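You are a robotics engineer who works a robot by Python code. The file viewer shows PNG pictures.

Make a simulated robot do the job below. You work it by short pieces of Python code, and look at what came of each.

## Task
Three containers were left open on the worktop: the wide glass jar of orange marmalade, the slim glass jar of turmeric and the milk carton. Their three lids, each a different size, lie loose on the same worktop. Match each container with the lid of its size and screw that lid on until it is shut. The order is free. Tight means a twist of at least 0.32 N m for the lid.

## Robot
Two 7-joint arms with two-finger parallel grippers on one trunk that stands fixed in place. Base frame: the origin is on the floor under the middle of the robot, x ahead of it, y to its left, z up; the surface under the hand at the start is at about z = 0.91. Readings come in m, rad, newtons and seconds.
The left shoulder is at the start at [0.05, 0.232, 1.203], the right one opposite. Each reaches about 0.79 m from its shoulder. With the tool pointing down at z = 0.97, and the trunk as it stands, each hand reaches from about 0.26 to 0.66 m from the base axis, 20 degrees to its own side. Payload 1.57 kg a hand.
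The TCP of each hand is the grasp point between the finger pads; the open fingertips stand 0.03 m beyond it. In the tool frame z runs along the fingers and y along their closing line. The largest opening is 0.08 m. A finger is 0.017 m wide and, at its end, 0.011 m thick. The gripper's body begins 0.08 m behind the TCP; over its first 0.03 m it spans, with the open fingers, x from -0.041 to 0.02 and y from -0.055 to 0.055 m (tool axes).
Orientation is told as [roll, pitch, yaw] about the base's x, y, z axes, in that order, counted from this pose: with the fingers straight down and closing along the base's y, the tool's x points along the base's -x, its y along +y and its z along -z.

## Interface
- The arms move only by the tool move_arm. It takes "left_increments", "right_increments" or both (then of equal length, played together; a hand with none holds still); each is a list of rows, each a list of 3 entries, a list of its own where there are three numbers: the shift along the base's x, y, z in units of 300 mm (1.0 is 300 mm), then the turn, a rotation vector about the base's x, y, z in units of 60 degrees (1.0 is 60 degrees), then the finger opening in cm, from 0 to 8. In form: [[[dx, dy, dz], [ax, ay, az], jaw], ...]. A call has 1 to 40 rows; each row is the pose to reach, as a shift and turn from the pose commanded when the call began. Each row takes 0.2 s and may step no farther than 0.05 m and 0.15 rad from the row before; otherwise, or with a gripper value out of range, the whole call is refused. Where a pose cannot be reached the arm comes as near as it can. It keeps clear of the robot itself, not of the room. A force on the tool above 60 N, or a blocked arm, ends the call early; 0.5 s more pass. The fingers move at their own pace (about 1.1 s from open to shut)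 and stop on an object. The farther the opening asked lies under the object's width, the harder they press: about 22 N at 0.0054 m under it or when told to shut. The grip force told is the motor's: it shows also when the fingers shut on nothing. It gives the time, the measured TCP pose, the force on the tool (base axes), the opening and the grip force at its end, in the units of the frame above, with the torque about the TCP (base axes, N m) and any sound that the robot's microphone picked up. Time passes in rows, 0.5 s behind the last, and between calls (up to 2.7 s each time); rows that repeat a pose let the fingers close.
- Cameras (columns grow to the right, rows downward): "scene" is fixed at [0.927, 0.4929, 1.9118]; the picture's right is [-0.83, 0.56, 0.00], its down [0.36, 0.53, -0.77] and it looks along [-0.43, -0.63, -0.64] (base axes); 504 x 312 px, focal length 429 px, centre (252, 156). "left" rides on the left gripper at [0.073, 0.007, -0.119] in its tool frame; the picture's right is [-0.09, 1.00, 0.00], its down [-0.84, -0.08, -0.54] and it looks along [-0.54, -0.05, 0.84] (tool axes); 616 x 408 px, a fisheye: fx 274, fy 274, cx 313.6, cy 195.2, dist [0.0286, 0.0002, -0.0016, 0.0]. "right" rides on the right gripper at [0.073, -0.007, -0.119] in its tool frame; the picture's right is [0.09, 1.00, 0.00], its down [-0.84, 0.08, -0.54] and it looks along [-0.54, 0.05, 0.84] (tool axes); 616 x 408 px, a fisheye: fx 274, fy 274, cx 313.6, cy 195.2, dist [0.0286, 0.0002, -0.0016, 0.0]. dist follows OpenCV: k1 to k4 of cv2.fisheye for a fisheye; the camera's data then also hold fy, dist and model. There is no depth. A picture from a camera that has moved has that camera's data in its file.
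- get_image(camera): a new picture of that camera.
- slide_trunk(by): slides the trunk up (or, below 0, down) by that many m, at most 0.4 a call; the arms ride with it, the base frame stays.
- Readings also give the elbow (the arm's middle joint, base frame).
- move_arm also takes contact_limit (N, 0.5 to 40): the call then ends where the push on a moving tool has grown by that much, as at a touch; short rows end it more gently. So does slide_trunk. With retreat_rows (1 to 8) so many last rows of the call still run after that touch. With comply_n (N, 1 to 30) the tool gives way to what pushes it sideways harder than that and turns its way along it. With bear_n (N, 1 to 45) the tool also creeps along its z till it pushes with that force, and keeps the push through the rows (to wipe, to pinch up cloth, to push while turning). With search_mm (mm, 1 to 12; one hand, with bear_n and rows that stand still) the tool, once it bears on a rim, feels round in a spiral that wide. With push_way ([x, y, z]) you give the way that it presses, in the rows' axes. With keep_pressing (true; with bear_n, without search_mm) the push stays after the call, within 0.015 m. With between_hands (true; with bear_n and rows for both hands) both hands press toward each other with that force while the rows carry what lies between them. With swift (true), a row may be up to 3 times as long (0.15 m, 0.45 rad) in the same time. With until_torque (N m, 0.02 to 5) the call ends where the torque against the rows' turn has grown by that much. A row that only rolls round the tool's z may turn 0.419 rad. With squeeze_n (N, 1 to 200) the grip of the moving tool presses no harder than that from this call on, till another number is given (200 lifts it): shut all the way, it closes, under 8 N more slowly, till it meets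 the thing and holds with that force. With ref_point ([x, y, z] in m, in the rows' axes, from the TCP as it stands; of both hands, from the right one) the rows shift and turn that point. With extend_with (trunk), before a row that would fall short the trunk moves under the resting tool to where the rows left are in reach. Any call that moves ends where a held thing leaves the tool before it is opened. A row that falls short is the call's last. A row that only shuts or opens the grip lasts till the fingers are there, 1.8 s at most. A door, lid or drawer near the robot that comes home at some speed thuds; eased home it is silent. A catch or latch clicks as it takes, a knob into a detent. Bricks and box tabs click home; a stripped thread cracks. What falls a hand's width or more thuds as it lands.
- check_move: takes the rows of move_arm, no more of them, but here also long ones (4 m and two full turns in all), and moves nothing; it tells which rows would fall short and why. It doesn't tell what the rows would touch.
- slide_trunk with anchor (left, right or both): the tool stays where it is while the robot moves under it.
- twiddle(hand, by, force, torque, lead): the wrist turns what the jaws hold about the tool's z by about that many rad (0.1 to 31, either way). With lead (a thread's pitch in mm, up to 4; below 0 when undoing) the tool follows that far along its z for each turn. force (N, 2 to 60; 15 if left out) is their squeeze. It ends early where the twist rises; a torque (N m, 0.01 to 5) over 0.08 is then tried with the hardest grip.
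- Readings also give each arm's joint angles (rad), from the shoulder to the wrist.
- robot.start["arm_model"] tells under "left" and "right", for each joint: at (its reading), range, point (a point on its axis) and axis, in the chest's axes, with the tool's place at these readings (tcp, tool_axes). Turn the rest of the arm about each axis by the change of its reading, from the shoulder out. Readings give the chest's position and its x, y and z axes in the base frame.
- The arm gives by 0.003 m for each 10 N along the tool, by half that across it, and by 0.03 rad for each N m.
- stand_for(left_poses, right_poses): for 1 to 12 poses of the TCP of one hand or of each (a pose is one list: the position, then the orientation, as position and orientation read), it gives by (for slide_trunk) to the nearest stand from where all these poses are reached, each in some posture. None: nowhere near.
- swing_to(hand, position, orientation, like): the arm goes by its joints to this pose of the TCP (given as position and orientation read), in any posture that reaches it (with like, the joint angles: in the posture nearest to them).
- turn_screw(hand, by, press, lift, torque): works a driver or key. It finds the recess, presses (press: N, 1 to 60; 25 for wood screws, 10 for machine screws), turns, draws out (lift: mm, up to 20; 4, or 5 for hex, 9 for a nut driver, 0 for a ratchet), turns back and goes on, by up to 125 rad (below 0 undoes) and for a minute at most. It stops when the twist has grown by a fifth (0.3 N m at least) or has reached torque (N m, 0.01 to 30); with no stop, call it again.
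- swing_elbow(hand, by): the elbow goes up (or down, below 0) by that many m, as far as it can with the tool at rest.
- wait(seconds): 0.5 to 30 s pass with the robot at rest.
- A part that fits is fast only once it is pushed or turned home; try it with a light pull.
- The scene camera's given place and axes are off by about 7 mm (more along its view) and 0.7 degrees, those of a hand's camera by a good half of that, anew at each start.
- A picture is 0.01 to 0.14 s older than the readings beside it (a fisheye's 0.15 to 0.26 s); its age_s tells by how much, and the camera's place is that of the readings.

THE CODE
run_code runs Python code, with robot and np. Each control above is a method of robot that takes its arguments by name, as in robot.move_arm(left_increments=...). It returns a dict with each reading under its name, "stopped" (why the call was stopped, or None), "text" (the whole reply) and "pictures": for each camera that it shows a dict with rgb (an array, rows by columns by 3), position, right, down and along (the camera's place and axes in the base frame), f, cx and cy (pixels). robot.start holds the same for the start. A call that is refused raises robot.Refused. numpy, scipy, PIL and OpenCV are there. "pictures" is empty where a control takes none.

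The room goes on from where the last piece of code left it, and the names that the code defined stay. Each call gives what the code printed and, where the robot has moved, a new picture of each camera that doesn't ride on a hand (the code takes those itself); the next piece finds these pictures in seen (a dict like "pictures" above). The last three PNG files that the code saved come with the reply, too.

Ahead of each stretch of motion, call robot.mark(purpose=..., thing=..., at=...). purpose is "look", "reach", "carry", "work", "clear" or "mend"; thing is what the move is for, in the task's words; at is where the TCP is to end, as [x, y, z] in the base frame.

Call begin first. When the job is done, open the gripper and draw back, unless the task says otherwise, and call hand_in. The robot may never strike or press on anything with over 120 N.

Request:
begin()

```text
The code runs in /workdir/runs/start0.
time: 0.0
left_position: [0.347, -0.0045, 1.3109]
left_orientation: [0.001, -0.001, 0.001]
left_force: [0.2, 0.1, 0.7]
left_ft_torque: [0.02, 0.01, -0.01]
left_grip_width: 0.0797
left_gripper_force: 0.1
left_joint angles: [2.288, 0.099, -1.417, 1.239, 2.222, -1.963, 1.33]
left_elbow: [0.2695, 0.2407, 1.3991]
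right_position: [0.2717, -0.3077, 1.2879]
right_orientation: [0.0, -0.003, -0.001]
right_force: [0.5, -0.4, 0.6]
right_ft_torque: [-0.04, -0.01, 0.01]
right_grip_width: 0.08
right_gripper_force: 0.0
right_joint angles: [0.098, 2.248, 0.579, 1.871, -0.674, 1.874, -2.515]
right_elbow: [0.0472, -0.4569, 1.3969]
trunk travel left (down, up): [-0.372, 0.071]
chest position: [0.0002, 0.0004, 1.2035]
chest axes: [[1.0, 0.0, 0.0], [0.0, 1.0, 0.0], [0.0, 0.0, 1.0]]
at 0 s; pictures: scene
```

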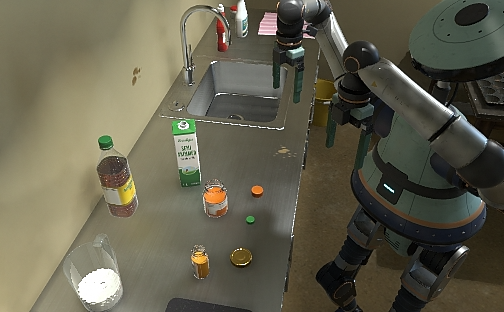

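```python
from PIL import Image
import cv2, json
print(robot.start.keys())
print(robot.start['text'])
print(json.dumps(robot.start['arm_model'], default=lambda o: np.array(o).tolist()))
pics={}
for c in ['scene','left','right']:
    r=robot.get_image(camera=c)
    p=r['pictures'][c]; pics[c]=p
    print({k:v for k,v in p.items() if k!='rgb'})
im=Image.fromarray(pics['scene']['rgb']); im.crop((60,100,320,312)).resize((1300,1060),Image.BICUBIC).save('s.png')
for c in ['left','right']:
    Image.fromarray(pics[c]['rgb']).resize((1232,816),Image.BICUBIC).save(c+'.png')
```

```text
dict_keys(['stopped', 'text', 'time', 'left_position', 'left_orientation', 'left_force', 'left_ft_torque', 'left_grip_width', 'left_gripper_force', 'left_joint angles', 'left_elbow', 'right_position', 'right_orientation', 'right_force', 'right_ft_torque', 'right_grip_width', 'right_gripper_force', 'right_joint angles', 'right_elbow', 'trunk travel left (down, up)', 'chest position', 'chest axes', 'pictures', 'arm_model'])
time: 0.0
left_position: [0.347, -0.0045, 1.3109]
left_orientation: [0.001, -0.001, 0.001]
left_force: [0.2, 0.1, 0.7]
left_ft_torque: [0.02, 0.01, -0.01]
left_grip_width: 0.0797
left_gripper_force: 0.1
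left_joint angles: [2.288, 0.099, -1.417, 1.239, 2.222, -1.963, 1.33]
left_elbow: [0.2695, 0.2407, 1.3991]
right_position: [0.2717, -0.3077, 1.2879]
right_orientation: [0.0, -0.003, -0.001]
right_force: [0.5, -0.4, 0.6]
right_ft_torque: [-0.04, -0.01, 0.01]
right_grip_width: 0.08
right_gripper_force: 0.0
right_joint angles: [0.098, 2.248, 0.579, 1.871, -0.674, 1.874, -2.515]
right_elbow: [0.0472, -0.4569, 1.3969]
trunk travel left (down, up): [-0.372, 0.071]
chest position: [0.0002, 0.0004, 1.2035]
chest axes: [[1.0, 0.0, 0.0], [0.0, 1.0, 0.0], [0.0, 0.0, 1.0]]
{"left": {"at": [2.28743, 0.09983, -1.41791, 1.23883, 2.22111, -1.9635, 1.33029], "range": [[-1.15192, 2.96706], [-0.40143, 2.56563], [-2.56563, 2.56563], [0.03491, 2.51327], [-2.86234, 2.86234], [-2.00713, 2.00713], [-3.00197, 3.00197]], "point": [[0.05, 0.1677, 0.0], [0.05, 0.2321, 0.0], [0.1163, 0.2409, 0.0577], [0.2704, 0.2418, 0.1961], [0.3049, 0.1682, 0.2422], [0.3475, -0.0056, 0.3163], [0.3475, -0.0056, 0.2613]], "axis": [[0.0, -1.0, 0.0], [-0.6568, 0.0, 0.754], [-0.7503, -0.0997, -0.6536], [0.6606, -0.1516, -0.7353], [-0.2202, 0.8972, -0.3828], [-0.9712, -0.2383, 0.0], [0.0, 0.0001, 1.0]], "slides": [false, false, false, false, false, false, false], "tcp": [0.3475, -0.0057, 0.1063], "tool_axes": [[-1.0, -0.0002, 0.0], [-0.0002, 1.0, -0.0001], [0.0, -0.0001, -1.0]]}, "right": {"at": [0.09844, 2.24851, 0.58015, 1.87047, -0.67317, 1.87483, -2.5145], "range": [[-1.15192, 2.96706], [-0.40143, 2.56563], [-2.56563, 2.56563], [0.03491, 2.51327], [-2.86234, 2.86234], [-2.00713, 2.00713], [-3.00197, 3.00197]], "point": [[0.05, -0.1677, 0.0], [0.05, -0.2321, 0.0], [0.0446, -0.3009, 0.0551], [0.0477, -0.4546, 0.1939], [0.1217, -0.4166, 0.2362], [0.2716, -0.3084, 0.2944], [0.2716, -0.3083, 0.2394]], "axis": [[0.0, -1.0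, 0.0], [-0.9952, 0.0, -0.0982], [-0.0616, -0.779, 0.624], [-0.6095, 0.5244, 0.5945], [0.7733, 0.5583, 0.3003], [-0.5853, 0.8108, -0.0003], [0.0009, 0.0004, -1.0]], "slides": [false, false, false, false, false, false, false], "tcp": [0.2718, -0.3083, 0.0844], "tool_axes": [[-1.0, 0.0019, -0.0009], [0.0019, 1.0, 0.0004], [0.0009, 0.0004, -1.0]]}}
{'position': array([0.927 , 0.4929, 1.9118]), 'right': array([-0.8259,  0.5637,  0.    ]), 'down': array([ 0.3625,  0.5311, -0.7658]), 'along': array([-0.4317, -0.6325, -0.643 ]), 'f': 428.6, 'cx': 252.0, 'cy': 156.0, 'age_s': 0.037}
{'position': array([2.7500e-01, 6.0000e-04, 1.4276e+00]), 'right': array([ 0.0916,  0.9958, -0.    ]), 'down': array([ 0.8369, -0.077 ,  0.5419]), 'along': array([ 0.5396, -0.0497, -0.8405]), 'f': 274.0, 'cx': 313.6, 'cy': 195.2, 'fy': 274.0, 'dist': array([ 0.0286,  0.0002, -0.0016,  0.    ]), 'model': 'fisheye', 'age_s': 0.185}
{'position': array([ 0.198 , -0.3151,  1.4067]), 'right': array([-0.0898,  0.9959,  0.0016]), 'down': array([0.8365, 0.0745, 0.5427]), 'along': array([ 0.5404,  0.0501, -0.8399]), 'f': 274.0, 'cx': 313.6, 'cy': 195.2, 'fy': 274.0, 'dist': array([ 0.0286,  0.0002, -0.0016,  0.    ]), 'model': 'fisheye', 'age_s': 0.229}
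at 0 s; pictures: s.png, left.png, right.png
```

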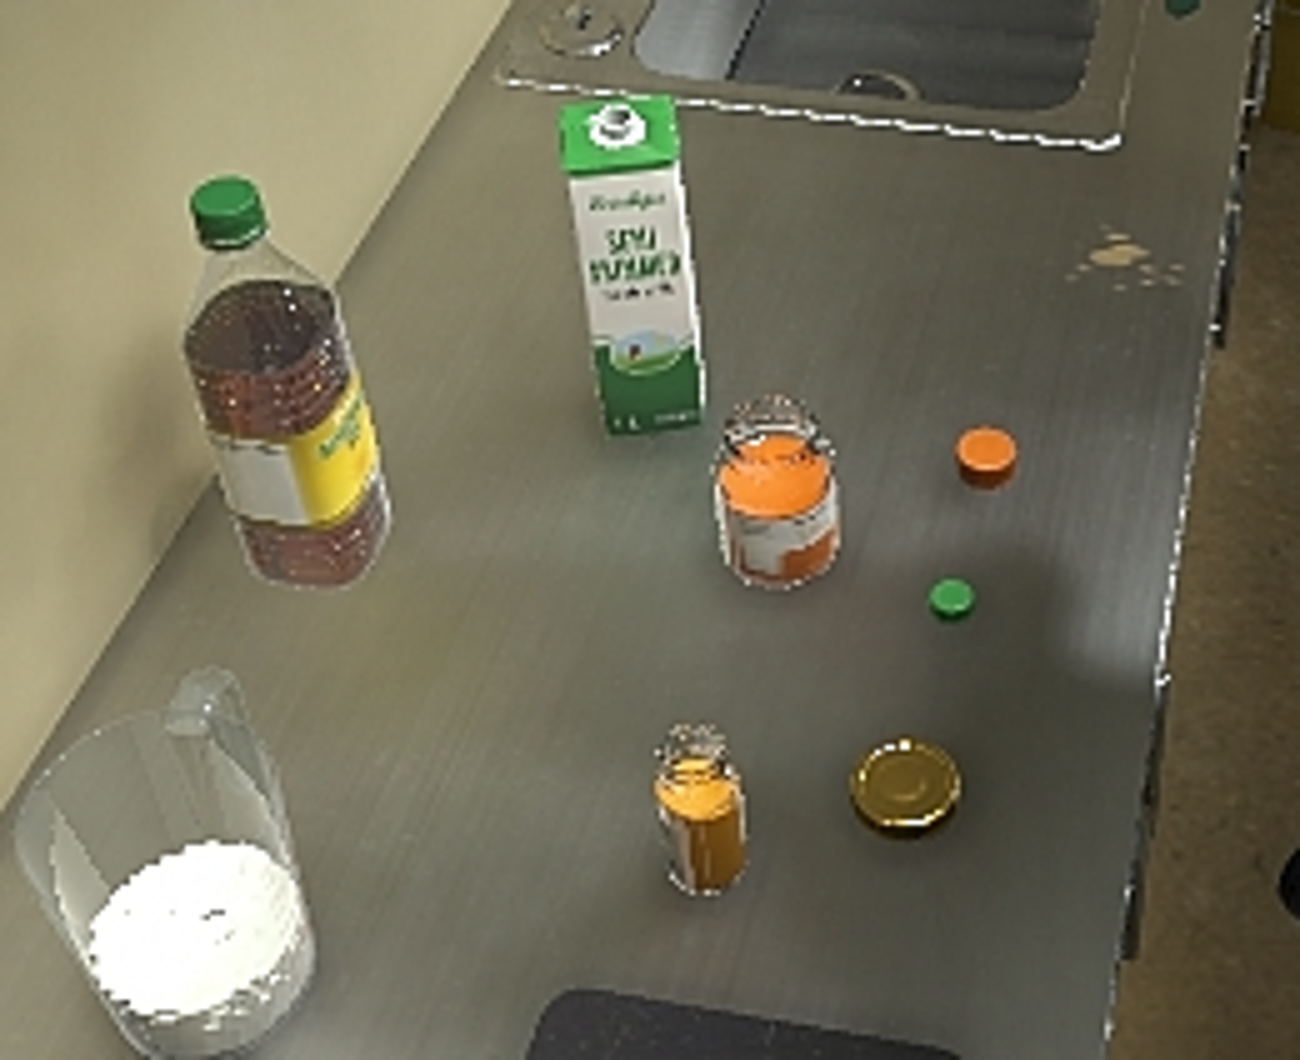

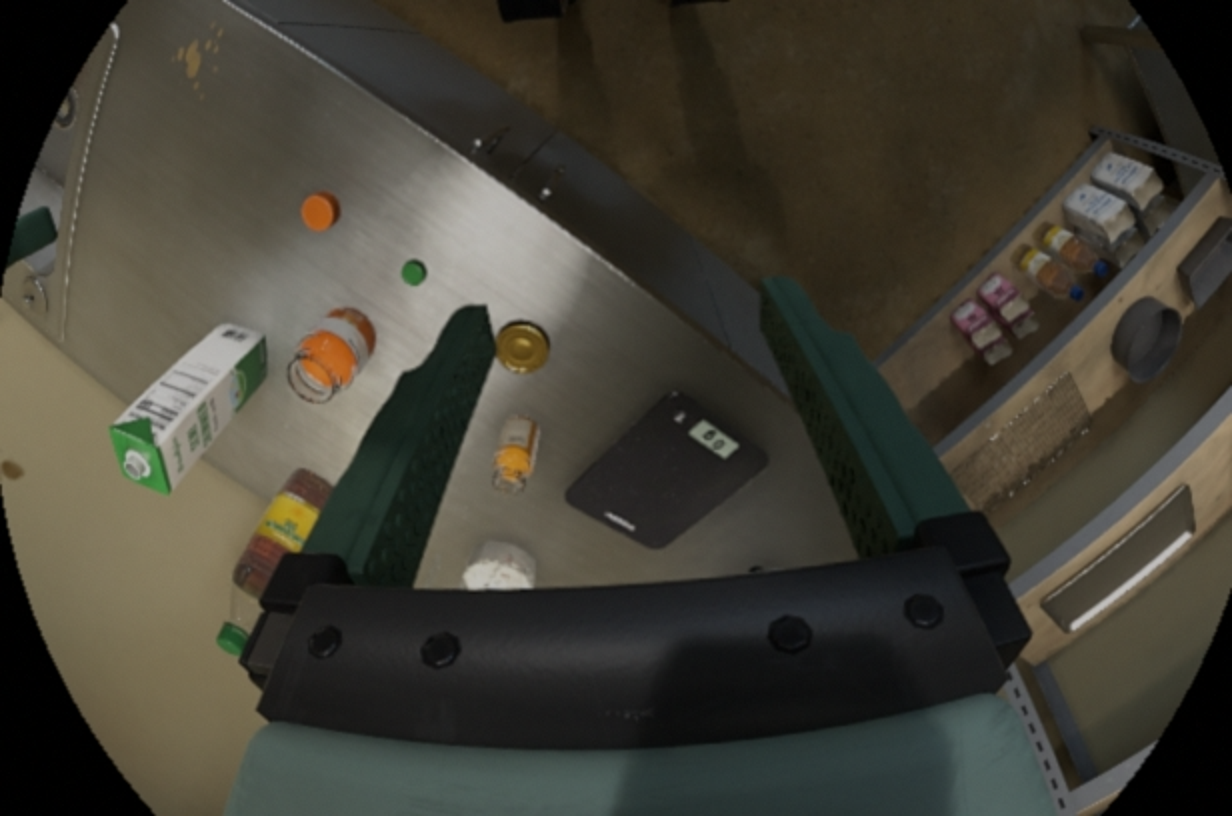

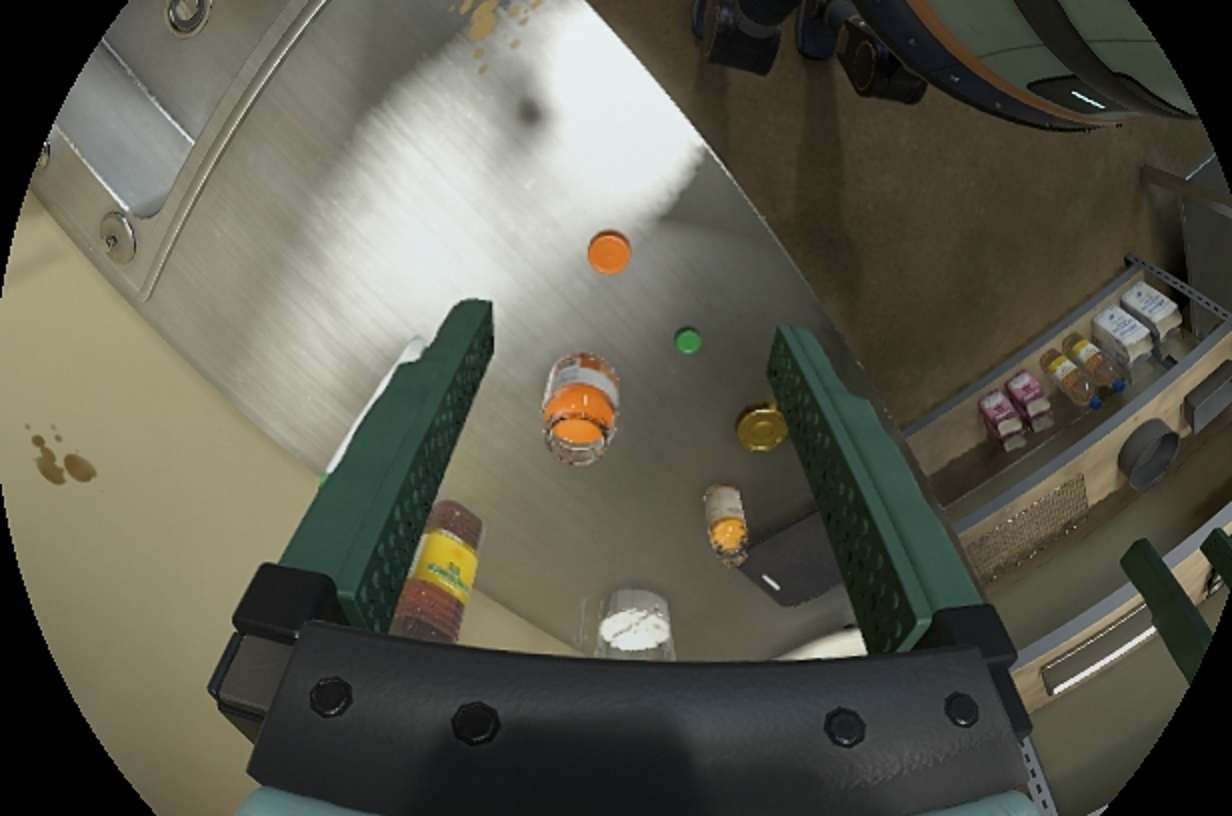

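```python
from scipy.spatial.transform import Rotation as Rot
from scipy.optimize import least_squares
from PIL import ImageDraw
np.set_printoptions(precision=4,suppress=True,linewidth=150)
def camR(p):
    M=np.array([p['right'],p['down'],p['along']],float).T
    U,_,Vt=np.linalg.svd(M); return U@Vt
def ray(p,u,v):
    if p.get('model')=='fisheye':
        x=(u-p['cx'])/p['f']; y=(v-p['cy'])/p['fy']; td=np.hypot(x,y); k=p['dist']; t=td
        for _ in range(20): t=td/(1+k[0]*t**2+k[1]*t**4+k[2]*t**6+k[3]*t**8)
        d=np.array([np.sin(t)*x/max(td,1e-9),np.sin(t)*y/max(td,1e-9),np.cos(t)])
    else:
        d=np.array([(u-p['cx'])/p['f'],(v-p['cy'])/p['f'],1.]); d/=np.linalg.norm(d)
    return camR(p)@d
def proj(p,X):
    X=np.atleast_2d(X); d=(X-np.array(p['position']))@camR(p)
    if p.get('model')=='fisheye':
        r=np.hypot(d[:,0],d[:,1]); t=np.arctan2(r,d[:,2]); k=p['dist']
        td=t*(1+k[0]*t**2+k[1]*t**4+k[2]*t**6+k[3]*t**8)
        return np.c_[p['cx']+p['f']*td*d[:,0]/np.maximum(r,1e-9),p['cy']+p['fy']*td*d[:,1]/np.maximum(r,1e-9)]
    return np.c_[p['cx']+p['f']*d[:,0]/d[:,2],p['cy']+p['f']*d[:,1]/d[:,2]]
def onz(p,u,v,z):
    d=ray(p,u,v); o=np.array(p['position']); return o+d*(z-o[2])/d[2]
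def tri(obs):
    A=np.zeros((3,3)); b=np.zeros(3)
    for p,u,v in obs:
        d=ray(p,u,v); P=np.eye(3)-np.outer(d,d); A+=P; b+=P@np.array(p['position'])
    X=np.linalg.solve(A,b)
    return X,[ (proj(p,X)[0]-[u,v]).round(1).tolist() for p,u,v in obs]
def crop(p,box,s=8,grid=10,pts=None,gain=1.0):
    x0,y0,x1,y1=box
    rgb=p['rgb']
    if gain!=1: rgb=(255*(rgb/255.)**(1/gain)).astype(np.uint8)
    im=Image.fromarray(rgb).crop(box).resize(((x1-x0)*s,(y1-y0)*s),Image.BICUBIC)
    d=ImageDraw.Draw(im)
    if grid:
        for x in range((x0//grid+1)*grid,x1,grid):
            d.line([((x-x0+.5)*s,0),((x-x0+.5)*s,8)],fill='cyan'); d.text(((x-x0+.5)*s+2,8),str(x),fill='cyan')
        for y in range((y0//grid+1)*grid,y1,grid):
            d.line([(0,(y-y0+.5)*s),(8,(y-y0+.5)*s)],fill='cyan'); d.text((10,(y-y0+.5)*s-5),str(y),fill='cyan')
        for x in range((x0//grid+1)*grid,x1,grid):
            for y in range((y0//grid+1)*grid,y1,grid):
                d.ellipse([(x-x0+.5)*s-1,(y-y0+.5)*s-1,(x-x0+.5)*s+1,(y-y0+.5)*s+1],fill='cyan')
    if pts is not None:
        for q,col in pts:
            for u,v in q:
                a=(u-x0+.5)*s;b=(v-y0+.5)*s
                d.ellipse([a-1,b-1,a+1,b+1],fill=col)
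    return im
def hcat(ims):
    W=sum(i.width for i in ims);H=max(i.height for i in ims);o=Image.new('RGB',(W,H));x=0
    for i in ims:o.paste(i,(x,0));x+=i.width
    return o
crop(pics['scene'],(160,110,280,290),7).save('a.png')
crop(pics['left'],(40,80,290,260),6).save('b.png')
crop(pics['right'],(250,100,410,300),6).save('c.png')
```

```text
at 0 s; pictures: a.png, b.png, c.png
```

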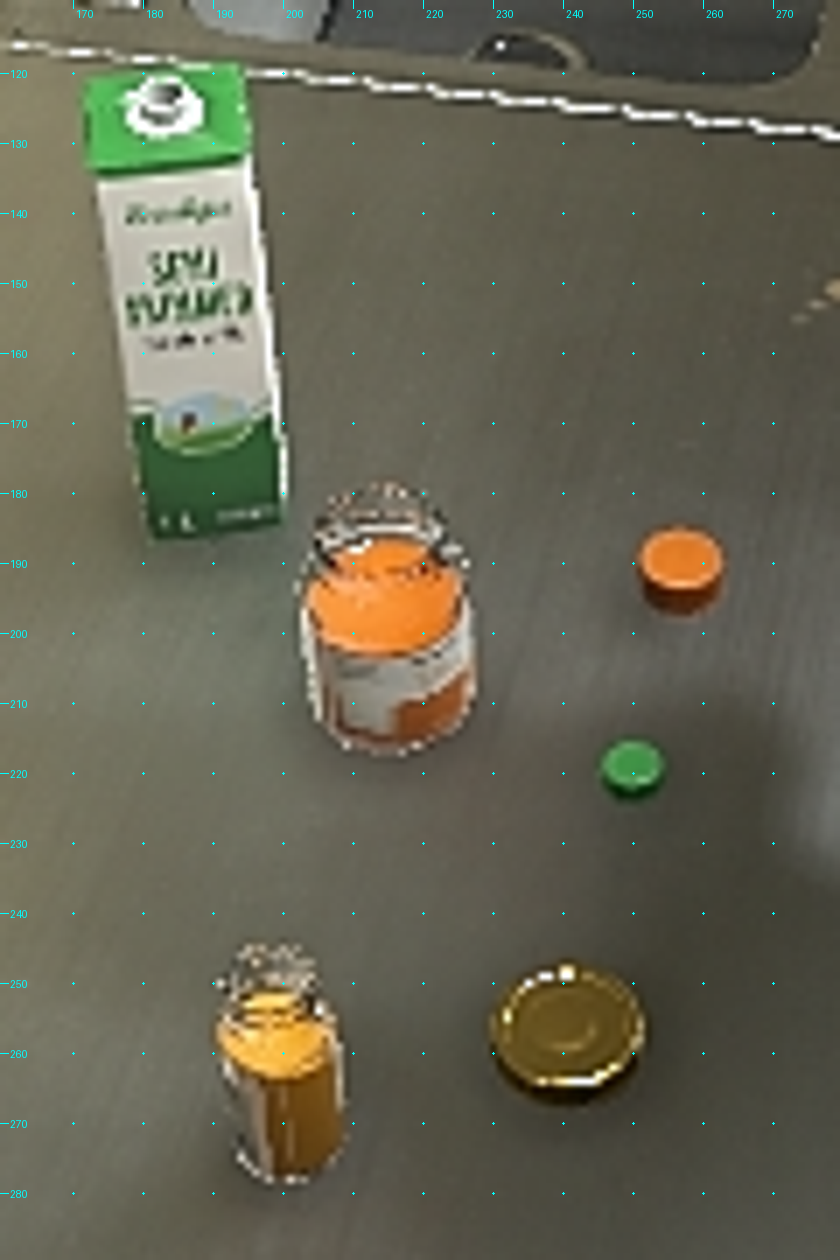

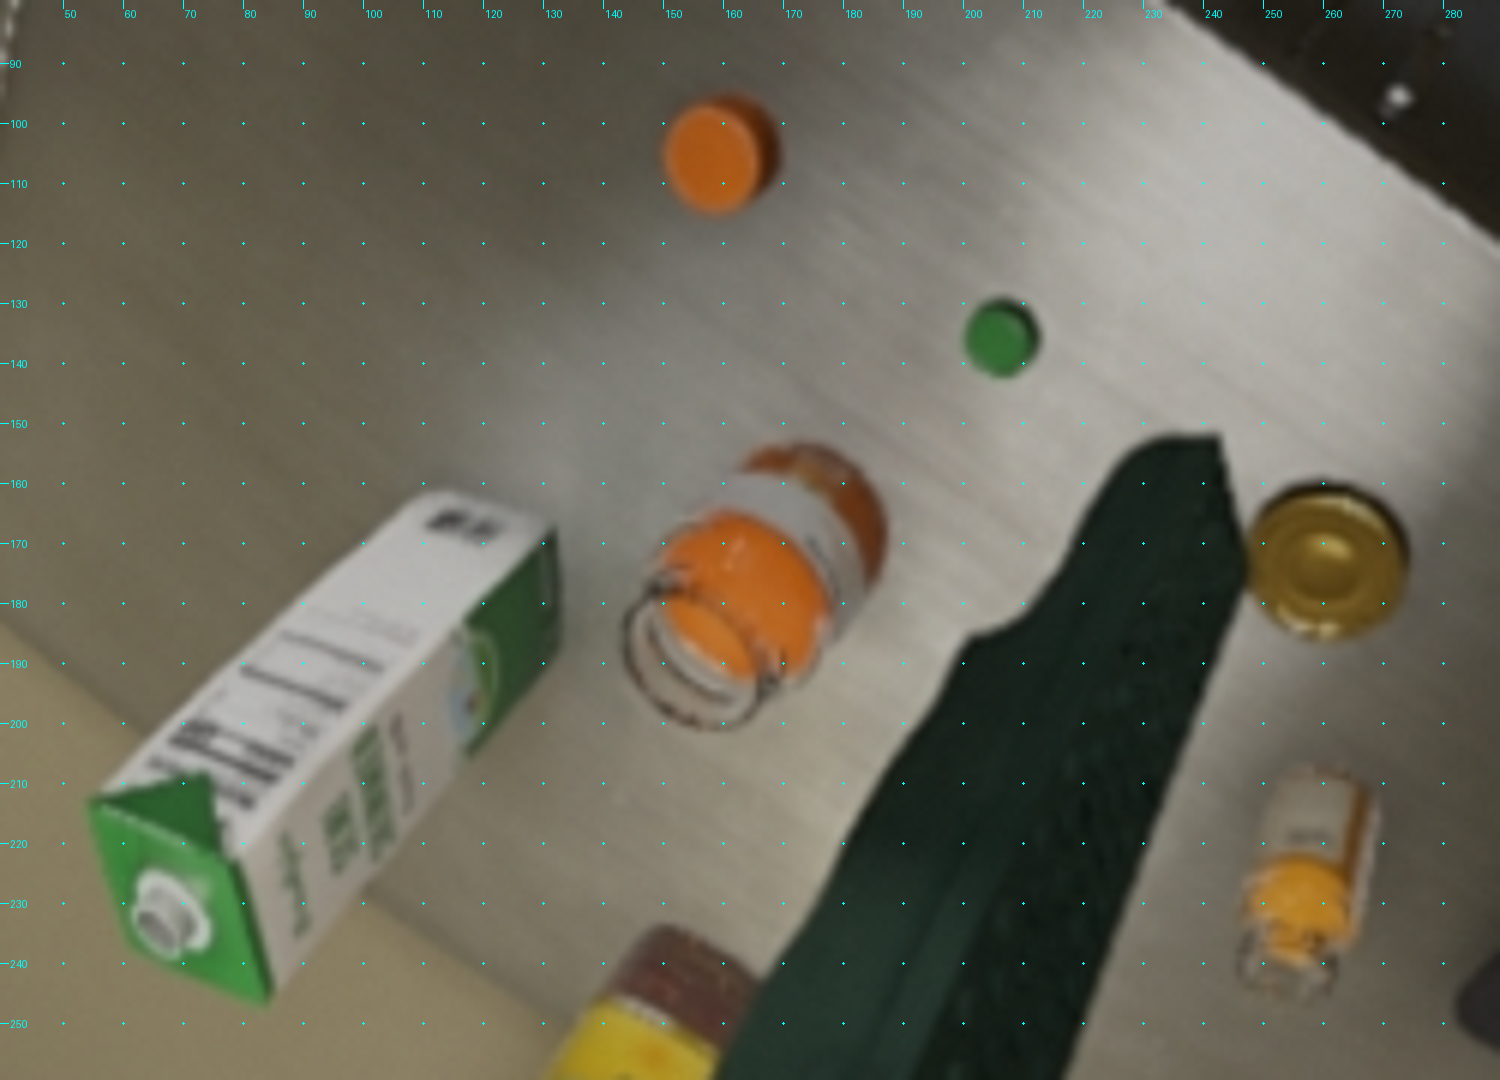

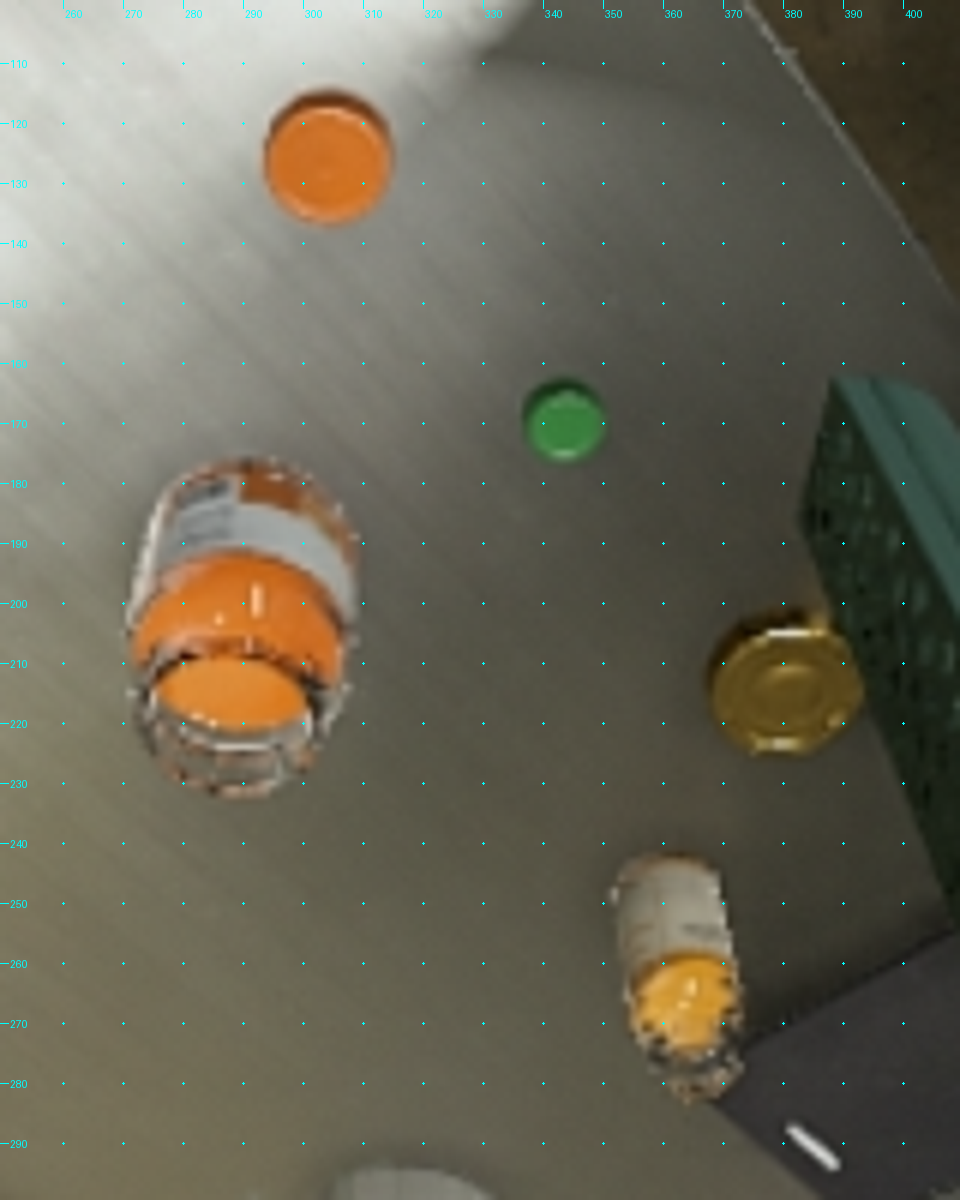

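```python
S,L,R=pics['scene'],pics['left'],pics['right']
ob={'orange':[(S,256.7,189.2),(L,158.2,105.6),(R,304,127)],
'green':[(S,249.9,218.7),(L,205.6,136.6),(R,343.6,170.7)],
'gold':[(S,240.6,256.3),(L,260.4,174.2),(R,380.5,214.3)],
'marm_top':[(S,213.4,185.3),(L,155,189.5),(R,288.5,220)],
'turm_top':[(S,197.8,249.7),(L,254,238.7),(R,365,276.5)],
'spout':[(S,182.9,123),(L,66.3,234.5)],
'c_tl':[(S,171.7,134),(L,84.5,247)],
'c_tr':[(S,194.8,132),(L,78,223)],
'c_br':[(S,194,118.5),(L,54.5,212.5)],
'c_bl':[(S,171.3,120.3),(L,61,237)],
'c_base_l':[(S,181,187),(L,132.7,188)],
'c_base_r':[(S,200,184.6),(L,132,167)],
'bottle':[(S,105,140),(L,114,320.5)],
}
P={}
for k,o in ob.items():
    P[k],e=tri(o); print(k,P[k],e)
    if len(o)==3: print('    LR',tri(o[1:]))
# worktop edge
for uv in [(319,60),(300,170),(282,310)]: print('edge',onz(S,*uv,0.91))
for uv in [(120,3),(230,78),(300,128),(380,190)]: print('edgeL',onz(L,*uv,0.91))
for uv in [(160,102),(30,310)]: print('wall',onz(S,*uv,0.91))
print('bottle base',onz(S,123,207,0.91),'jug',onz(S,103,297,0.91))
for uv in [(337,196),(283,249),(328,274),(384,230)]: print('scale',onz(L,*uv,0.925))
```

```text
orange [ 0.3546 -0.3169  0.9378] [[0.3, 0.3], [-0.6, 1.5], [0.3, -1.2]]
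    LR (array([ 0.3546, -0.3165,  0.9367]), [[-0.2, 1.3], [0.5, -1.4]])
green [ 0.439  -0.2329  0.9294] [[0.1, -0.1], [0.1, 1.7], [0.3, -1.6]]
    LR (array([ 0.4379, -0.2326,  0.9317]), [[-0.3, 1.6], [0.6, -1.5]])
gold [ 0.5378 -0.1345  0.9282] [[-0.2, -0.5], [0.6, 1.9], [0.2, -1.9]]
    LR (array([ 0.5352, -0.1353,  0.9328]), [[-0.3, 1.8], [0.6, -1.7]])
marm_top [ 0.5    -0.3329  1.0205] [[0.8, 0.6], [-0.6, 2.3], [-0.4, -1.4]]
    LR (array([ 0.4983, -0.3311,  1.0213]), [[-0.3, 1.7], [0.6, -1.8]])
turm_top [ 0.6493 -0.1597  1.0097] [[0.8, 0.1], [-0.2, 3.8], [-0.1, -2.9]]
    LR (array([ 0.6442, -0.159 ,  1.0137]), [[-0.7, 3.3], [0.9, -3.0]])
spout [ 0.5025 -0.5003  1.1472] [[0.3, 1.5], [-1.9, 0.9]]
c_tl [ 0.5474 -0.4893  1.132 ] [[0.3, 1.3], [-1.7, 0.8]]
c_tr [ 0.4859 -0.4579  1.1337] [[0.3, 1.1], [-1.5, 0.7]]
c_br [ 0.4573 -0.5151  1.1367] [[0.3, 1.6], [-2.3, 0.9]]
c_bl [ 0.5191 -0.5491  1.1349] [[0.3, 1.6], [-2.0, 0.9]]
c_base_l [ 0.5429 -0.4883  0.9122] [[0.3, 0.5], [-0.7, 0.4]]
c_base_r [ 0.4853 -0.4616  0.9131] [[0.3, 0.6], [-0.8, 0.4]]
bottle [ 0.7357 -0.507   1.1804] [[0.3, 1.4], [-1.4, 0.8]]
edge [-0.4371 -0.9166  0.91  ]
edge [ 0.1586 -0.3349  0.91  ]
edge [0.535 0.054 0.91 ]
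edgeL [ 0.1207 -0.3707  0.91  ]
edgeL [ 0.3307 -0.163   0.91  ]
edgeL [ 0.4477 -0.0423  0.91  ]
edgeL [0.6071 0.1208 0.91  ]
wall [ 0.3769 -1.011   0.91  ]
wall [ 1.0648 -0.3076  0.91  ]
bottle base [ 0.736  -0.5155  0.91  ] jug [ 0.8986 -0.2389  0.91  ]
scale [0.6045 0.0218 0.925 ]
scale [ 0.7527 -0.1216  0.925 ]
scale [ 0.8598 -0.0132  0.925 ]
scale [0.7142 0.133  0.925 ]
at 0 s; pictures: none, as the robot has not moved
```

```python
AM=robot.start['arm_model']
R0=np.diag([-1.,1,-1])
def fk(hand,q,chest=np.array([0,0,1.2032]),allp=False):
    m=AM[hand]; Rm=np.eye(3); t=np.zeros(3); pts=[]
    for i in range(7):
        a=np.array(m['axis'][i]); a=a/np.linalg.norm(a); p=np.array(m['point'][i])
        pts.append(Rm@p+t+chest)
        Ri=Rot.from_rotvec(a*(q[i]-m['at'][i])).as_matrix()
        t=Rm@(p-Ri@p)+t; Rm=Rm@Ri
    pos=Rm@np.array(m['tcp'])+t+chest; Rt=Rm@np.array(m['tool_axes']).T
    return (pos,Rt,np.array(pts)) if allp else (pos,Rt)
def ik(hand,pos,Rt,q0,chest=np.array([0,0,1.2032]),w=0.003):
    rg=np.array(AM[hand]['range']); q0=np.clip(q0,rg[:,0]+1e-3,rg[:,1]-1e-3)
    def f(q):
        p,Rr=fk(hand,q,chest)
        return np.r_[p-pos,0.2*Rot.from_matrix(Rr@Rt.T).as_rotvec(),w*(q-q0)]
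    s=least_squares(f,q0,bounds=(rg[:,0],rg[:,1]))
    return s.x,np.linalg.norm(s.fun[:6])
def rpy2R(o): return Rot.from_euler('xyz',o).as_matrix()@R0
def R2rpy(Rt): return Rot.from_matrix(Rt@R0.T).as_euler('xyz')
def Rdown(yawdeg): return rpy2R([0,0,np.radians(yawdeg)])
def Rside(azdeg,tiltdeg):
    a=np.radians(azdeg);t=np.radians(tiltdeg)
    z=np.array([np.cos(a)*np.cos(t),np.sin(a)*np.cos(t),-np.sin(t)])
    x=np.array([np.cos(a)*np.sin(t),np.sin(a)*np.sin(t),np.cos(t)])
    return np.c_[x,np.cross(z,x),z]
def pose(p,Rt): return [float(v) for v in np.r_[p,R2rpy(Rt)]]
qL=np.array(AM['left']['at']);qR=np.array(AM['right']['at'])
for n,p in [('orange',[.355,-.317,.943]),('green',[.439,-.233,.943]),('gold',[.538,-.135,.943]),('marm',[.5,-.333,1.04]),('turm',[.649,-.16,1.03]),('turm2',[.61,-.165,1.03]),('carton',[.5025,-.5,1.17])]:
    for yaw in [0,-90]:
        q,e=ik('right',np.array(p),Rdown(yaw),qR); print(n,yaw,q.round(2),round(e,4),fk('right',q,allp=True)[2][3])
    print(robot.stand_for(right_poses=[pose(p,Rdown(0))])['text'])
rng=np.random.default_rng(0)
rg=np.array(AM['left']['range'])
for n,p,az in [('marm',[.5,-.333,.96],-52),('turm',[.649,-.16,.955],-40),('turm',[.649,-.16,.955],-60)]:
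    for tilt in [15]:
        q,e=ik('left',np.array(p),Rside(az,tilt),qL); print(n,tilt,q.round(2),round(e,4),fk('left',q,allp=True)[2][3])
        print(robot.stand_for(left_poses=[pose(p,Rside(az,tilt))])['text'])
        for k in range(6):
            q,e=ik('left',np.array(p),Rside(az,tilt),rng.uniform(rg[:,0],rg[:,1]),w=0.001)
            if e<0.002: print('   ',q.round(2),fk('left',q,allp=True)[2][3])
```

```text
orange 0 [-0.75  2.15  0.36  2.11 -1.42  0.97 -2.33] 0.0001 [ 0.1778 -0.4748  1.3121]
orange -90 [-0.69  2.28  0.23  2.11 -1.32  0.83 -0.8 ] 0.0003 [ 0.189  -0.4525  1.3418]
by: 0.0
green 0 [-0.99  2.57  0.56  1.8  -1.13  0.88 -2.33] 0.0001 [ 0.2705 -0.3835  1.3279]
green -90 [-0.99  2.57  0.56  1.8  -1.13  0.88 -0.76] 0.0002 [ 0.2706 -0.3835  1.3278]
by: 0.0
gold 0 [-1.15  2.57  0.85  1.64 -1.23  0.88 -2.28] 0.0679 [ 0.2885 -0.3798  1.2949]
gold -90 [-1.15  2.57  0.85  1.64 -1.23  0.88 -0.71] 0.068 [ 0.2885 -0.3798  1.2949]
by: 0.0
marm 0 [-0.86  2.46  0.54  1.43 -0.92  1.2  -2.8 ] 0.0001 [ 0.2407 -0.4086  1.3432]
marm -90 [-0.8   2.57  0.37  1.43 -0.76  1.11 -1.31] 0.0001 [ 0.2436 -0.3863  1.364 ]
by: 0.0
turm 0 [-1.15  2.57  1.    1.34 -1.17  1.01 -2.52] 0.0995 [ 0.2884 -0.3784  1.2974]
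turm -90 [-1.15  2.57  1.    1.33 -1.17  1.01 -0.95] 0.0996 [ 0.2884 -0.3784  1.2974]
by: None
turm2 0 [-1.15  2.57  1.02  1.37 -1.18  1.1  -2.48] 0.0739 [ 0.2884 -0.3782  1.2978]
turm2 -90 [-1.15  2.57  1.02  1.37 -1.17  1.1  -0.91] 0.0739 [ 0.2884 -0.3782  1.2978]
by: None
carton 0 [-1.14  2.15  1.48  1.05 -1.56  1.87 -3.  ] 0.0324 [ 0.2116 -0.4683  1.2753]
carton -90 [-0.81  2.47  0.36  0.74 -0.72  1.61 -1.85] 0.0002 [ 0.2327 -0.4096  1.3523]
by: None
marm 15 [ 1.06 -0.4  -1.61  0.83  2.86  0.36  1.47] 0.0091 [0.2789 0.0986 1.0731]
by: -0.2
turm 15 [ 1.17 -0.11 -1.59  0.79  2.86  0.23  1.61] 0.0002 [0.3173 0.1804 1.0891]
by: -0.2
    [ 0.74 -0.4  -0.33  0.79 -2.65  0.35 -0.56] [0.2451 0.1111 1.0177]
    [ 1.16 -0.11 -1.59  0.79  2.86  0.23  1.6 ] [0.3168 0.1804 1.0881]
    [ 0.87 -0.22 -0.83  0.79 -2.77  0.26  0.12] [0.275  0.1532 1.0292]
turm 15 [ 1.13 -0.2  -1.22  0.39  2.46 -0.45  1.56] 0.0001 [0.3101 0.1539 1.0875]
by: -0.2
    [ 0.99 -0.4   0.04  0.39  1.08 -0.68  1.65] [0.2881 0.1179 1.0713]
    [ 1.15 -0.2  -1.34  0.4  -0.51  0.43 -1.63] [0.3122 0.1556 1.0914]
at 0 s; pictures: scene
```

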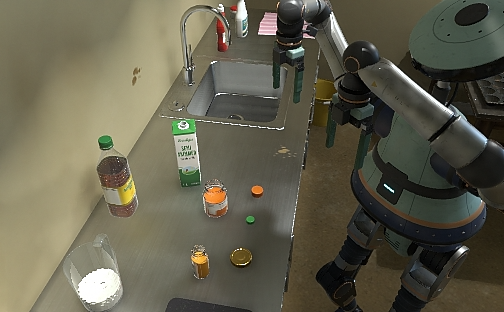

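```python
cmd={}
st=robot.start
for h in ['left','right']:
    cmd[h]=[np.array(AM[h]['tcp'])+[0,0,1.2032],Rdown(0),8.0]
def row(h,p,Rt,jaw,base=None):
    b=base or cmd[h]
    return [[float(v) for v in (np.array(p)-b[0])/0.3],[float(v) for v in Rot.from_matrix(Rt@b[1].T).as_rotvec()/np.radians(60)],float(jaw)]
for n,p,azs in [('marm',[.5,-.333,.96],[-52,-65,-75,-85]),('turm',[.649,-.16,.955],[-33,-45,-60]),('turm2',[.60,-.17,.955],[-45,-60])]:
    for az in azs:
      for tilt in [15,30]:
        r=robot.check_move(left_increments=[row('left',p,Rside(az,tilt),8)])
        q,e=ik('left',np.array(p),Rside(az,tilt),qL)
        print(n,az,tilt,q.round(2),round(e,4),'|',r['text'])
for n,p in [('orange',[.355,-.317,.943]),('green',[.439,-.233,.943]),('gold',[.538,-.135,.943]),('marm',[.5,-.333,1.04]),('turm',[.649,-.16,1.03]),('turm2',[.61,-.165,1.03]),('carton',[.5025,-.5,1.17])]:
    for yaw in [0,-60]:
        r=robot.check_move(right_increments=[row('right',p,Rdown(yaw),8)]); print(n,yaw,r['text'])
print(r.keys())
```

```text
marm -52 15 [ 1.06 -0.4  -1.61  0.83  2.86  0.36  1.47] 0.0091 | left hand would fall short: row 1 (row 1: joint 2, 5 at its end (1 is at the shoulder); short by 0.05 m and 0.244 rad; the last pose is in reach with the trunk moved by -0.05 m; with extend_with the robot looks for a place from which the rows are in reach)
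marm -52 30 [ 0.89 -0.4  -1.04  0.84  0.74 -0.52  3.  ] 0.0489 | left hand would fall short: row 1 (row 1: the arm would meet the robot's body; short by 0.1 m and 0.454 rad; no clear posture reaches the last pose from here; with extend_with the robot looks for a place from which the rows are in reach)
marm -65 15 [ 1.15 -0.4  -1.7   0.71  2.83  0.04  1.6 ] 0.0031 | every row is in reach
marm -65 30 [ 1.14 -0.4  -1.42  0.73  1.21 -0.41  3.  ] 0.017 | left hand would fall short: row 1 (row 1: joint 2, 7 at its end (1 is at the shoulder); short by 0.028 m and 0.122 rad; no clear posture reaches the last pose from here; with extend_with the robot looks for a place from which the rows are in reach)
marm -75 15 [ 1.12 -0.4  -1.56  0.6   2.58 -0.24  1.67] 0.0085 | left hand would fall short: row 1 (row 1: joint 2 at its end (1 is at the shoulder); short by 0.011 m and 0.052 rad; the last pose is in reach with the trunk moved by -0.05 m; with extend_with the robot looks for a place from which the rows are in reach)
marm -75 30 [ 1.23 -0.4  -1.58  0.68  1.72 -0.38  2.62] 0.0162 | left hand would fall short: row 1 (row 1: joint 2 at its end (1 is at the shoulder); short by 0.027 m and 0.122 rad; no clear posture reaches the last pose from here; with extend_with the robot looks for a place from which the rows are in reach)
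marm -85 15 [ 1.15 -0.4  -1.56  0.53  2.68 -0.45  1.55] 0.0214 | left hand would fall short: row 1 (row 1: joint 2 at its end (1 is at the shoulder); short by 0.036 m and 0.14 rad; the last pose is in reach with the trunk moved by -0.15 m; with extend_with the robot looks for a place from which the rows are in reach)
marm -85 30 [ 1.24 -0.4  -1.57  0.6   2.1  -0.49  2.18] 0.0262 | left hand would fall short: row 1 (row 1: joint 2 at its end (1 is at the shoulder); short by 0.056 m and 0.209 rad; no clear posture reaches the last pose from here; with extend_with the robot looks for a place from which the rows are in reach)
turm -33 15 [ 1.11 -0.14 -1.5   0.8   2.86  0.39  1.51] 0.0015 | left hand would fall short: row 1 (row 1: joint 3, 5 at its end (1 is at the shoulder); short by 0.027 m and 0.157 rad; another posture of the arm reaches the last pose; with extend_with the robot looks for a place from which the rows are in reach)
turm -33 30 [ 1.56 -0.35 -2.57  0.61  2.67 -0.01  3.  ] 0.0278 | left hand would fall short: row 1 (row 1: the arm would meet the robot's body; short by 0.031 m and 0.157 rad; another posture of the arm reaches the last pose; with extend_with the robot looks for a place from which the rows are in reach)
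turm -45 15 [ 1.18 -0.1  -1.6   0.75  2.75  0.1   1.7 ] 0.0002 | every row is in reach
turm -45 30 [ 1.57 -0.28 -2.44  0.7   2.86 -0.01  2.58] 0.0005 | every row is in reach
turm -60 15 [ 1.13 -0.2  -1.22  0.39  2.46 -0.45  1.56] 0.0001 | every row is in reach
turm -60 30 [ 1.29 -0.25 -1.55  0.35  2.25 -0.5   2.12] 0.0001 | every row is in reach
turm2 -45 15 [ 1.19 -0.   -1.68  1.07  2.86  0.33  1.65] 0.0002 | every row is in reach
turm2 -45 30 [ 1.74 -0.3  -2.57  1.03  2.86  0.21  2.78] 0.0049 | left hand would fall short: row 1 (row 1: joint 3, 5 at its end (1 is at the shoulder); short by 0.009 m and 0.052 rad; another posture of the arm reaches the last pose; with extend_with the robot looks for a place from which the rows are in reach)
turm2 -60 15 [ 1.15  0.01 -1.54  0.9   2.55 -0.12  1.78] 0.0002 | every row is in reach
turm2 -60 30 [ 1.52 -0.1  -2.11  0.9   2.76 -0.12  2.21] 0.0003 | every row is in reach
orange 0 every row is in reach
orange -60 every row is in reach
green 0 every row is in reach
green -60 every row is in reach
gold 0 right hand would fall short: row 1 (row 1: joint 1, 2 at its end (1 is at the shoulder); short by 0.106 m and 0.0 rad; another posture of the arm reaches the last pose; with extend_with the robot looks for a place from which the rows are in reach)
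gold -60 right hand would fall short: row 1 (row 1: joint 1, 2 at its end (1 is at the shoulder); short by 0.106 m and 0.244 rad; another posture of the arm reaches the last pose; with extend_with the robot looks for a place from which the rows are in reach)
marm 0 every row is in reach
marm -60 every row is in reach
turm 0 right hand would fall short: row 1 (row 1: joint 1, 2 at its end (1 is at the shoulder); short by 0.165 m and 0.0 rad; no clear posture reaches the last pose from here; it does with the tool turned by [0.367, -0.367, 0.0] rad about the base axes; with extend_with the robot looks for a place from which the rows are in reach)
turm -60 right hand would fall short: row 1 (row 1: joint 1, 2 at its end (1 is at the shoulder); short by 0.165 m and 0.367 rad; no clear posture reaches the last pose from here; it does with the tool turned by [0.262, -0.454, 0.0] rad about the base axes; with extend_with the robot looks for a place from which the rows are in reach)
turm2 0 right hand would fall short: row 1 (row 1: joint 1, 2 at its end (1 is at the shoulder); short by 0.125 m and 0.0 rad; another posture of the arm reaches the last pose; with extend_with the robot looks for a place from which the rows are in reach)
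turm2 -60 right hand would fall short: row 1 (row 1: joint 1, 2 at its end (1 is at the shoulder); short by 0.125 m and 0.279 rad; another posture of the arm reaches the last pose; with extend_with the robot looks for a place from which the rows are in reach)
carton 0 right hand would fall short: row 1 (row 1: joint 6, 7 at its end (1 is at the shoulder); short by 0.065 m and 0.0 rad; another posture of the arm reaches the last pose; with extend_with the robot looks for a place from which the rows are in reach)
carton -60 every row is in reach
dict_keys(['stopped', 'text', 'every row is in reach', 'pictures'])
at 0 s; pictures: scene
```

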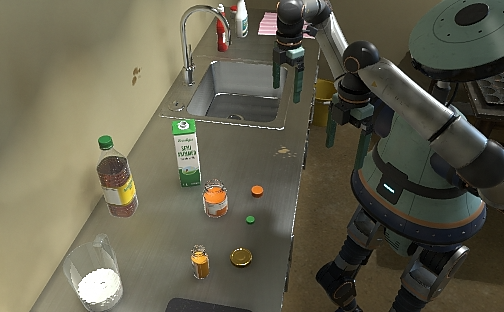

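```python
import time
def ik_sw(hand,pos,Rt,q0,sw,chest=np.array([0,0,1.2032])):
    # sw: elbow swivel in deg: 0 = outwards, +90 = up, -90 = down
    rg=np.array(AM[hand]['range']); sgn=1 if hand=='left' else -1
    sh=chest+[0.05,0.2321*sgn,0]; wr=pos-0.21*Rt[:,2]; ax=(wr-sh)/np.linalg.norm(wr-sh)
    out=np.cross([0,0,1],ax)*sgn; out/=np.linalg.norm(out); up=np.cross(ax,out)*sgn
    def f(q):
        p,Rr,pts=fk(hand,q,chest,True); e=pts[3]-sh
        a=np.arctan2(e@up,e@out)-np.radians(sw)
        return np.r_[p-pos,0.2*Rot.from_matrix(Rr@Rt.T).as_rotvec(),0.05*np.arctan2(np.sin(a),np.cos(a))]
    s=least_squares(f,np.clip(q0,rg[:,0]+1e-3,rg[:,1]-1e-3),bounds=(rg[:,0],rg[:,1]),max_nfev=40)
    return s.x,np.linalg.norm(s.fun)
t0=time.time()
rg=np.array(AM['right']['range'])
sols=[]
for k in range(25):
    q,e=ik_sw('right',np.array([.538,-.135,.943]),Rdown(0),rng.uniform(rg[:,0],rg[:,1]),10)
    if e<0.002 and not any(np.abs(q-s).max()<0.1 for s in sols): sols.append(q); print(q.round(2))
print(time.time()-t0)
for s in sols:
  print('seed',s.round(2))
  for n,p in [('orange',[.355,-.317,.943]),('green',[.439,-.233,.943]),('gold',[.538,-.135,.943]),('marm',[.5,-.333,1.04]),('turm2',[.605,-.165,1.03]),('carton',[.5025,-.5,1.17])]:
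    for sw in [-20,10,40]:
        q,e=ik_sw('right',np.array(p),Rdown(0),s,sw); print(n,sw,q.round(2),round(e,4))
```

```text
[ 1.58  0.39 -1.78  1.21 -1.49  1.39 -2.33]
[ 1.58  0.39 -1.78  1.21  1.66 -1.39  0.81]
0.8176374435424805
seed [ 1.58  0.39 -1.78  1.21 -1.49  1.39 -2.33]
orange -20 [ 0.56  1.12 -0.56  2.11 -1.88  1.8  -2.4 ] 0.0
orange 10 [ 1.8   1.27 -2.01  2.11 -1.63  1.34 -2.31] 0.0
orange 40 [ 2.24  1.09 -2.57  2.1  -1.49  1.12 -2.3 ] 0.0127
green -20 [ 1.05  0.81 -1.05  1.8  -1.89  1.76 -2.28] 0.0
green 10 [ 1.65  0.86 -1.84  1.8  -1.57  1.35 -2.22] 0.0
green 40 [ 2.1   0.63 -2.49  1.8  -1.21  0.95 -2.3 ] 0.0
gold -20 [ 1.27  0.36 -1.22  1.21 -1.92  1.68 -2.37] 0.0
gold 10 [ 1.58  0.39 -1.78  1.21 -1.49  1.39 -2.33] 0.0
gold 40 [ 1.86  0.25 -2.3   1.21 -1.02  1.1  -2.43] 0.0
marm -20 [ 1.35  0.87 -1.06  1.43 -1.77  1.88 -2.65] 0.0
marm 10 [ 1.88  0.9  -1.88  1.43 -1.37  1.53 -2.65] 0.0
marm 40 [ 2.26  0.69 -2.56  1.43 -0.95  1.21 -2.79] 0.0
turm2 -20 [ 1.52  0.19 -1.21  0.67 -1.88  1.75 -2.7 ] 0.0
turm2 10 [ 1.69  0.21 -1.74  0.67 -1.39  1.57 -2.68] 0.0
turm2 40 [ 1.85  0.14 -2.26  0.67 -0.89  1.42 -2.76] 0.0
carton -20 [ 1.88  1.   -1.44  1.05 -1.67  1.93 -3.  ] 0.0331
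carton 10 [ 2.14  0.98 -1.92  1.05 -1.43  1.79 -3.  ] 0.0338
carton 40 [ 2.35  0.9  -2.32  1.07 -1.21  1.65 -3.  ] 0.0417
seed [ 1.58  0.39 -1.78  1.21  1.66 -1.39  0.81]
orange -20 [ 0.56  1.12 -0.56  2.11  1.26 -1.8   0.75] 0.0
orange 10 [ 1.8   1.27 -2.01  2.11  1.51 -1.34  0.83] 0.0
orange 40 [ 2.24  1.09 -2.57  2.1   1.65 -1.12  0.84] 0.0127
green -20 [ 1.05  0.81 -1.05  1.8   1.25 -1.76  0.86] 0.0
green 10 [ 1.65  0.86 -1.84  1.8   1.57 -1.35  0.93] 0.0
green 40 [ 2.1   0.63 -2.49  1.8   1.93 -0.95  0.85] 0.0
gold -20 [ 1.27  0.36 -1.22  1.21  1.23 -1.68  0.77] 0.0
gold 10 [ 1.58  0.39 -1.78  1.21  1.66 -1.39  0.81] 0.0
gold 40 [ 1.86  0.25 -2.3   1.21  2.12 -1.1   0.71] 0.0
marm -20 [ 1.35  0.87 -1.06  1.43  1.37 -1.88  0.5 ] 0.0
marm 10 [ 1.88  0.9  -1.88  1.43  1.77 -1.53  0.5 ] 0.0
marm 40 [ 2.26  0.69 -2.56  1.43  2.19 -1.21  0.36] 0.0
turm2 -20 [ 1.52  0.19 -1.21  0.67  1.26 -1.75  0.45] 0.0
turm2 10 [ 1.69  0.21 -1.74  0.67  1.76 -1.57  0.46] 0.0
turm2 40 [ 1.85  0.14 -2.26  0.67  2.26 -1.42  0.38] 0.0
carton -20 [ 1.85  0.86 -1.35  0.74  1.37 -2.   -0.14] 0.0
carton 10 [ 2.13  0.84 -2.05  0.74  1.85 -1.81 -0.15] 0.0
carton 40 [ 2.28  0.73 -2.57  0.72  2.24 -1.68 -0.23] 0.0043
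at 0 s; pictures: none, as the robot has not moved
```

```python
qB=sols[0] if sols[0][5]>0 else sols[1]
for sw in [10,25]:
    qg,e=ik_sw('right',np.array([.53,-.14,1.06]),Rdown(0),qB,sw); print(qg.round(2),e)
    for s in np.linspace(0,1,11):
        p,Rt,pts=fk('right',qR+(qg-qR)*s,allp=True); print(round(s,1),p,np.degrees(R2rpy(Rt)).round(0),pts[3],pts[5])
def circ(c,r,n=72): 
    a=np.linspace(0,2*np.pi,n,endpoint=False); return np.c_[c[0]+r*np.cos(a),c[1]+r*np.sin(a),np.full(n,c[2])]
def ov(p):
    o=[]
    for c,r in [([.3546,-.3169,.934],.019),([.3546,-.3169,.912],.019),([.439,-.233,.926],.0135),([.538,-.1345,.927],.031),([.5,-.333,1.02],.028),([.5,-.333,.915],.036),([.649,-.16,1.01],.016),([.649,-.16,.915],.021)]:
        o.append((proj(p,circ(c,r,36)),'red'))
    return o
crop(S,(160,110,280,290),6,0,ov(S)).save('a.png')
crop(R,(250,100,410,300),5,0,ov(R)).save('c.png')
```

```text
[ 1.8   0.42 -1.73  1.25 -1.35  1.58 -2.33] 3.8085926934980887e-13
0.0 [ 0.2718 -0.3083  1.2876] [ 0. -0. -0.] [ 0.0477 -0.4546  1.3971] [ 0.2716 -0.3084  1.4976]
0.1 [ 0.285  -0.3601  1.2736] [ 12.  -3. -11.] [ 0.0294 -0.488   1.3488] [ 0.2681 -0.4004  1.479 ]
0.2 [ 0.3027 -0.397   1.2421] [ 23.  -1. -18.] [ 0.0286 -0.5116  1.2955] [ 0.2744 -0.4728  1.4359]
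0.3 [ 0.3291 -0.4112  1.1996] [ 31.   3. -22.] [ 0.0459 -0.5244  1.2438] [ 0.2976 -0.5163  1.3787]
0.4 [ 0.3636 -0.3995  1.1551] [ 37.   8. -21.] [ 0.0793 -0.5258  1.2004] [ 0.3383 -0.5259  1.3209]
0.5 [ 0.4017 -0.3639  1.1163] [ 40.  12. -18.] [ 0.1246 -0.5158  1.1706] [ 0.3904 -0.5018  1.2743]
0.6 [ 0.4369 -0.3115  1.0871] [ 39.  14. -14.] [ 0.176  -0.4951  1.1578] [ 0.4438 -0.449   1.2457]
0.7 [ 0.4652 -0.253   1.0674] [34. 14. -9.] [ 0.2269 -0.4649  1.163 ] [ 0.4885 -0.3762  1.2359]
0.8 [ 0.4867 -0.1996  1.0555] [26. 12. -6.] [ 0.2711 -0.4267  1.185 ] [ 0.5178 -0.2939  1.2405]
0.9 [ 0.5063 -0.1604  1.0514] [14.  8. -3.] [ 0.3034 -0.3824  1.2202] [ 0.5306 -0.2124  1.2534]
1.0 [ 0.53 -0.14  1.06] [ 0. -0. -0.] [ 0.3203 -0.3339  1.2637] [ 0.53 -0.14  1.27]
[ 1.96  0.38 -2.01  1.25 -1.14  1.43 -2.38] 2.0722459707920512e-13
0.0 [ 0.2718 -0.3083  1.2876] [ 0. -0. -0.] [ 0.0477 -0.4546  1.3971] [ 0.2716 -0.3084  1.4976]
0.1 [ 0.2849 -0.3582  1.2718] [ 13.  -2. -11.] [ 0.0278 -0.4889  1.347 ] [ 0.2685 -0.405   1.4758]
0.2 [ 0.3042 -0.3909  1.2387] [ 26.   0. -18.] [ 0.0274 -0.5128  1.2917] [ 0.2765 -0.4787  1.4274]
0.3 [ 0.3332 -0.3985  1.1959] [ 36.   5. -20.] [ 0.0472 -0.525   1.2391] [ 0.3035 -0.5191  1.3651]
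0.4 [ 0.37   -0.3781  1.1529] [ 43.  10. -19.] [ 0.0842 -0.5252  1.1968] [ 0.3487 -0.5215  1.3049]
0.5 [ 0.4081 -0.3335  1.1171] [ 46.  14. -15.] [ 0.1332 -0.5134  1.1708] [ 0.4036 -0.488   1.2593]
0.6 [ 0.4403 -0.2743  1.0904] [45. 16. -9.] [ 0.187  -0.4906  1.1643] [ 0.4565 -0.4265  1.2342]
0.7 [ 0.4634 -0.2138  1.0709] [39. 16. -5.] [ 0.2379 -0.4582  1.1777] [ 0.497  -0.3489  1.2281]
0.8 [ 0.4809 -0.1657  1.0563] [29. 14. -2.] [ 0.279  -0.4182  1.2085] [ 0.5209 -0.2685  1.235 ]
0.9 [ 0.5006 -0.14    1.0493] [15.  9. -1.] [ 0.305  -0.3725  1.2518] [ 0.53   -0.1964  1.2495]
1.0 [ 0.53 -0.14  1.06] [ 0. -0. -0.] [ 0.313  -0.3231  1.3015] [ 0.53 -0.14  1.27]
at 0 s; pictures: a.png, c.png
```

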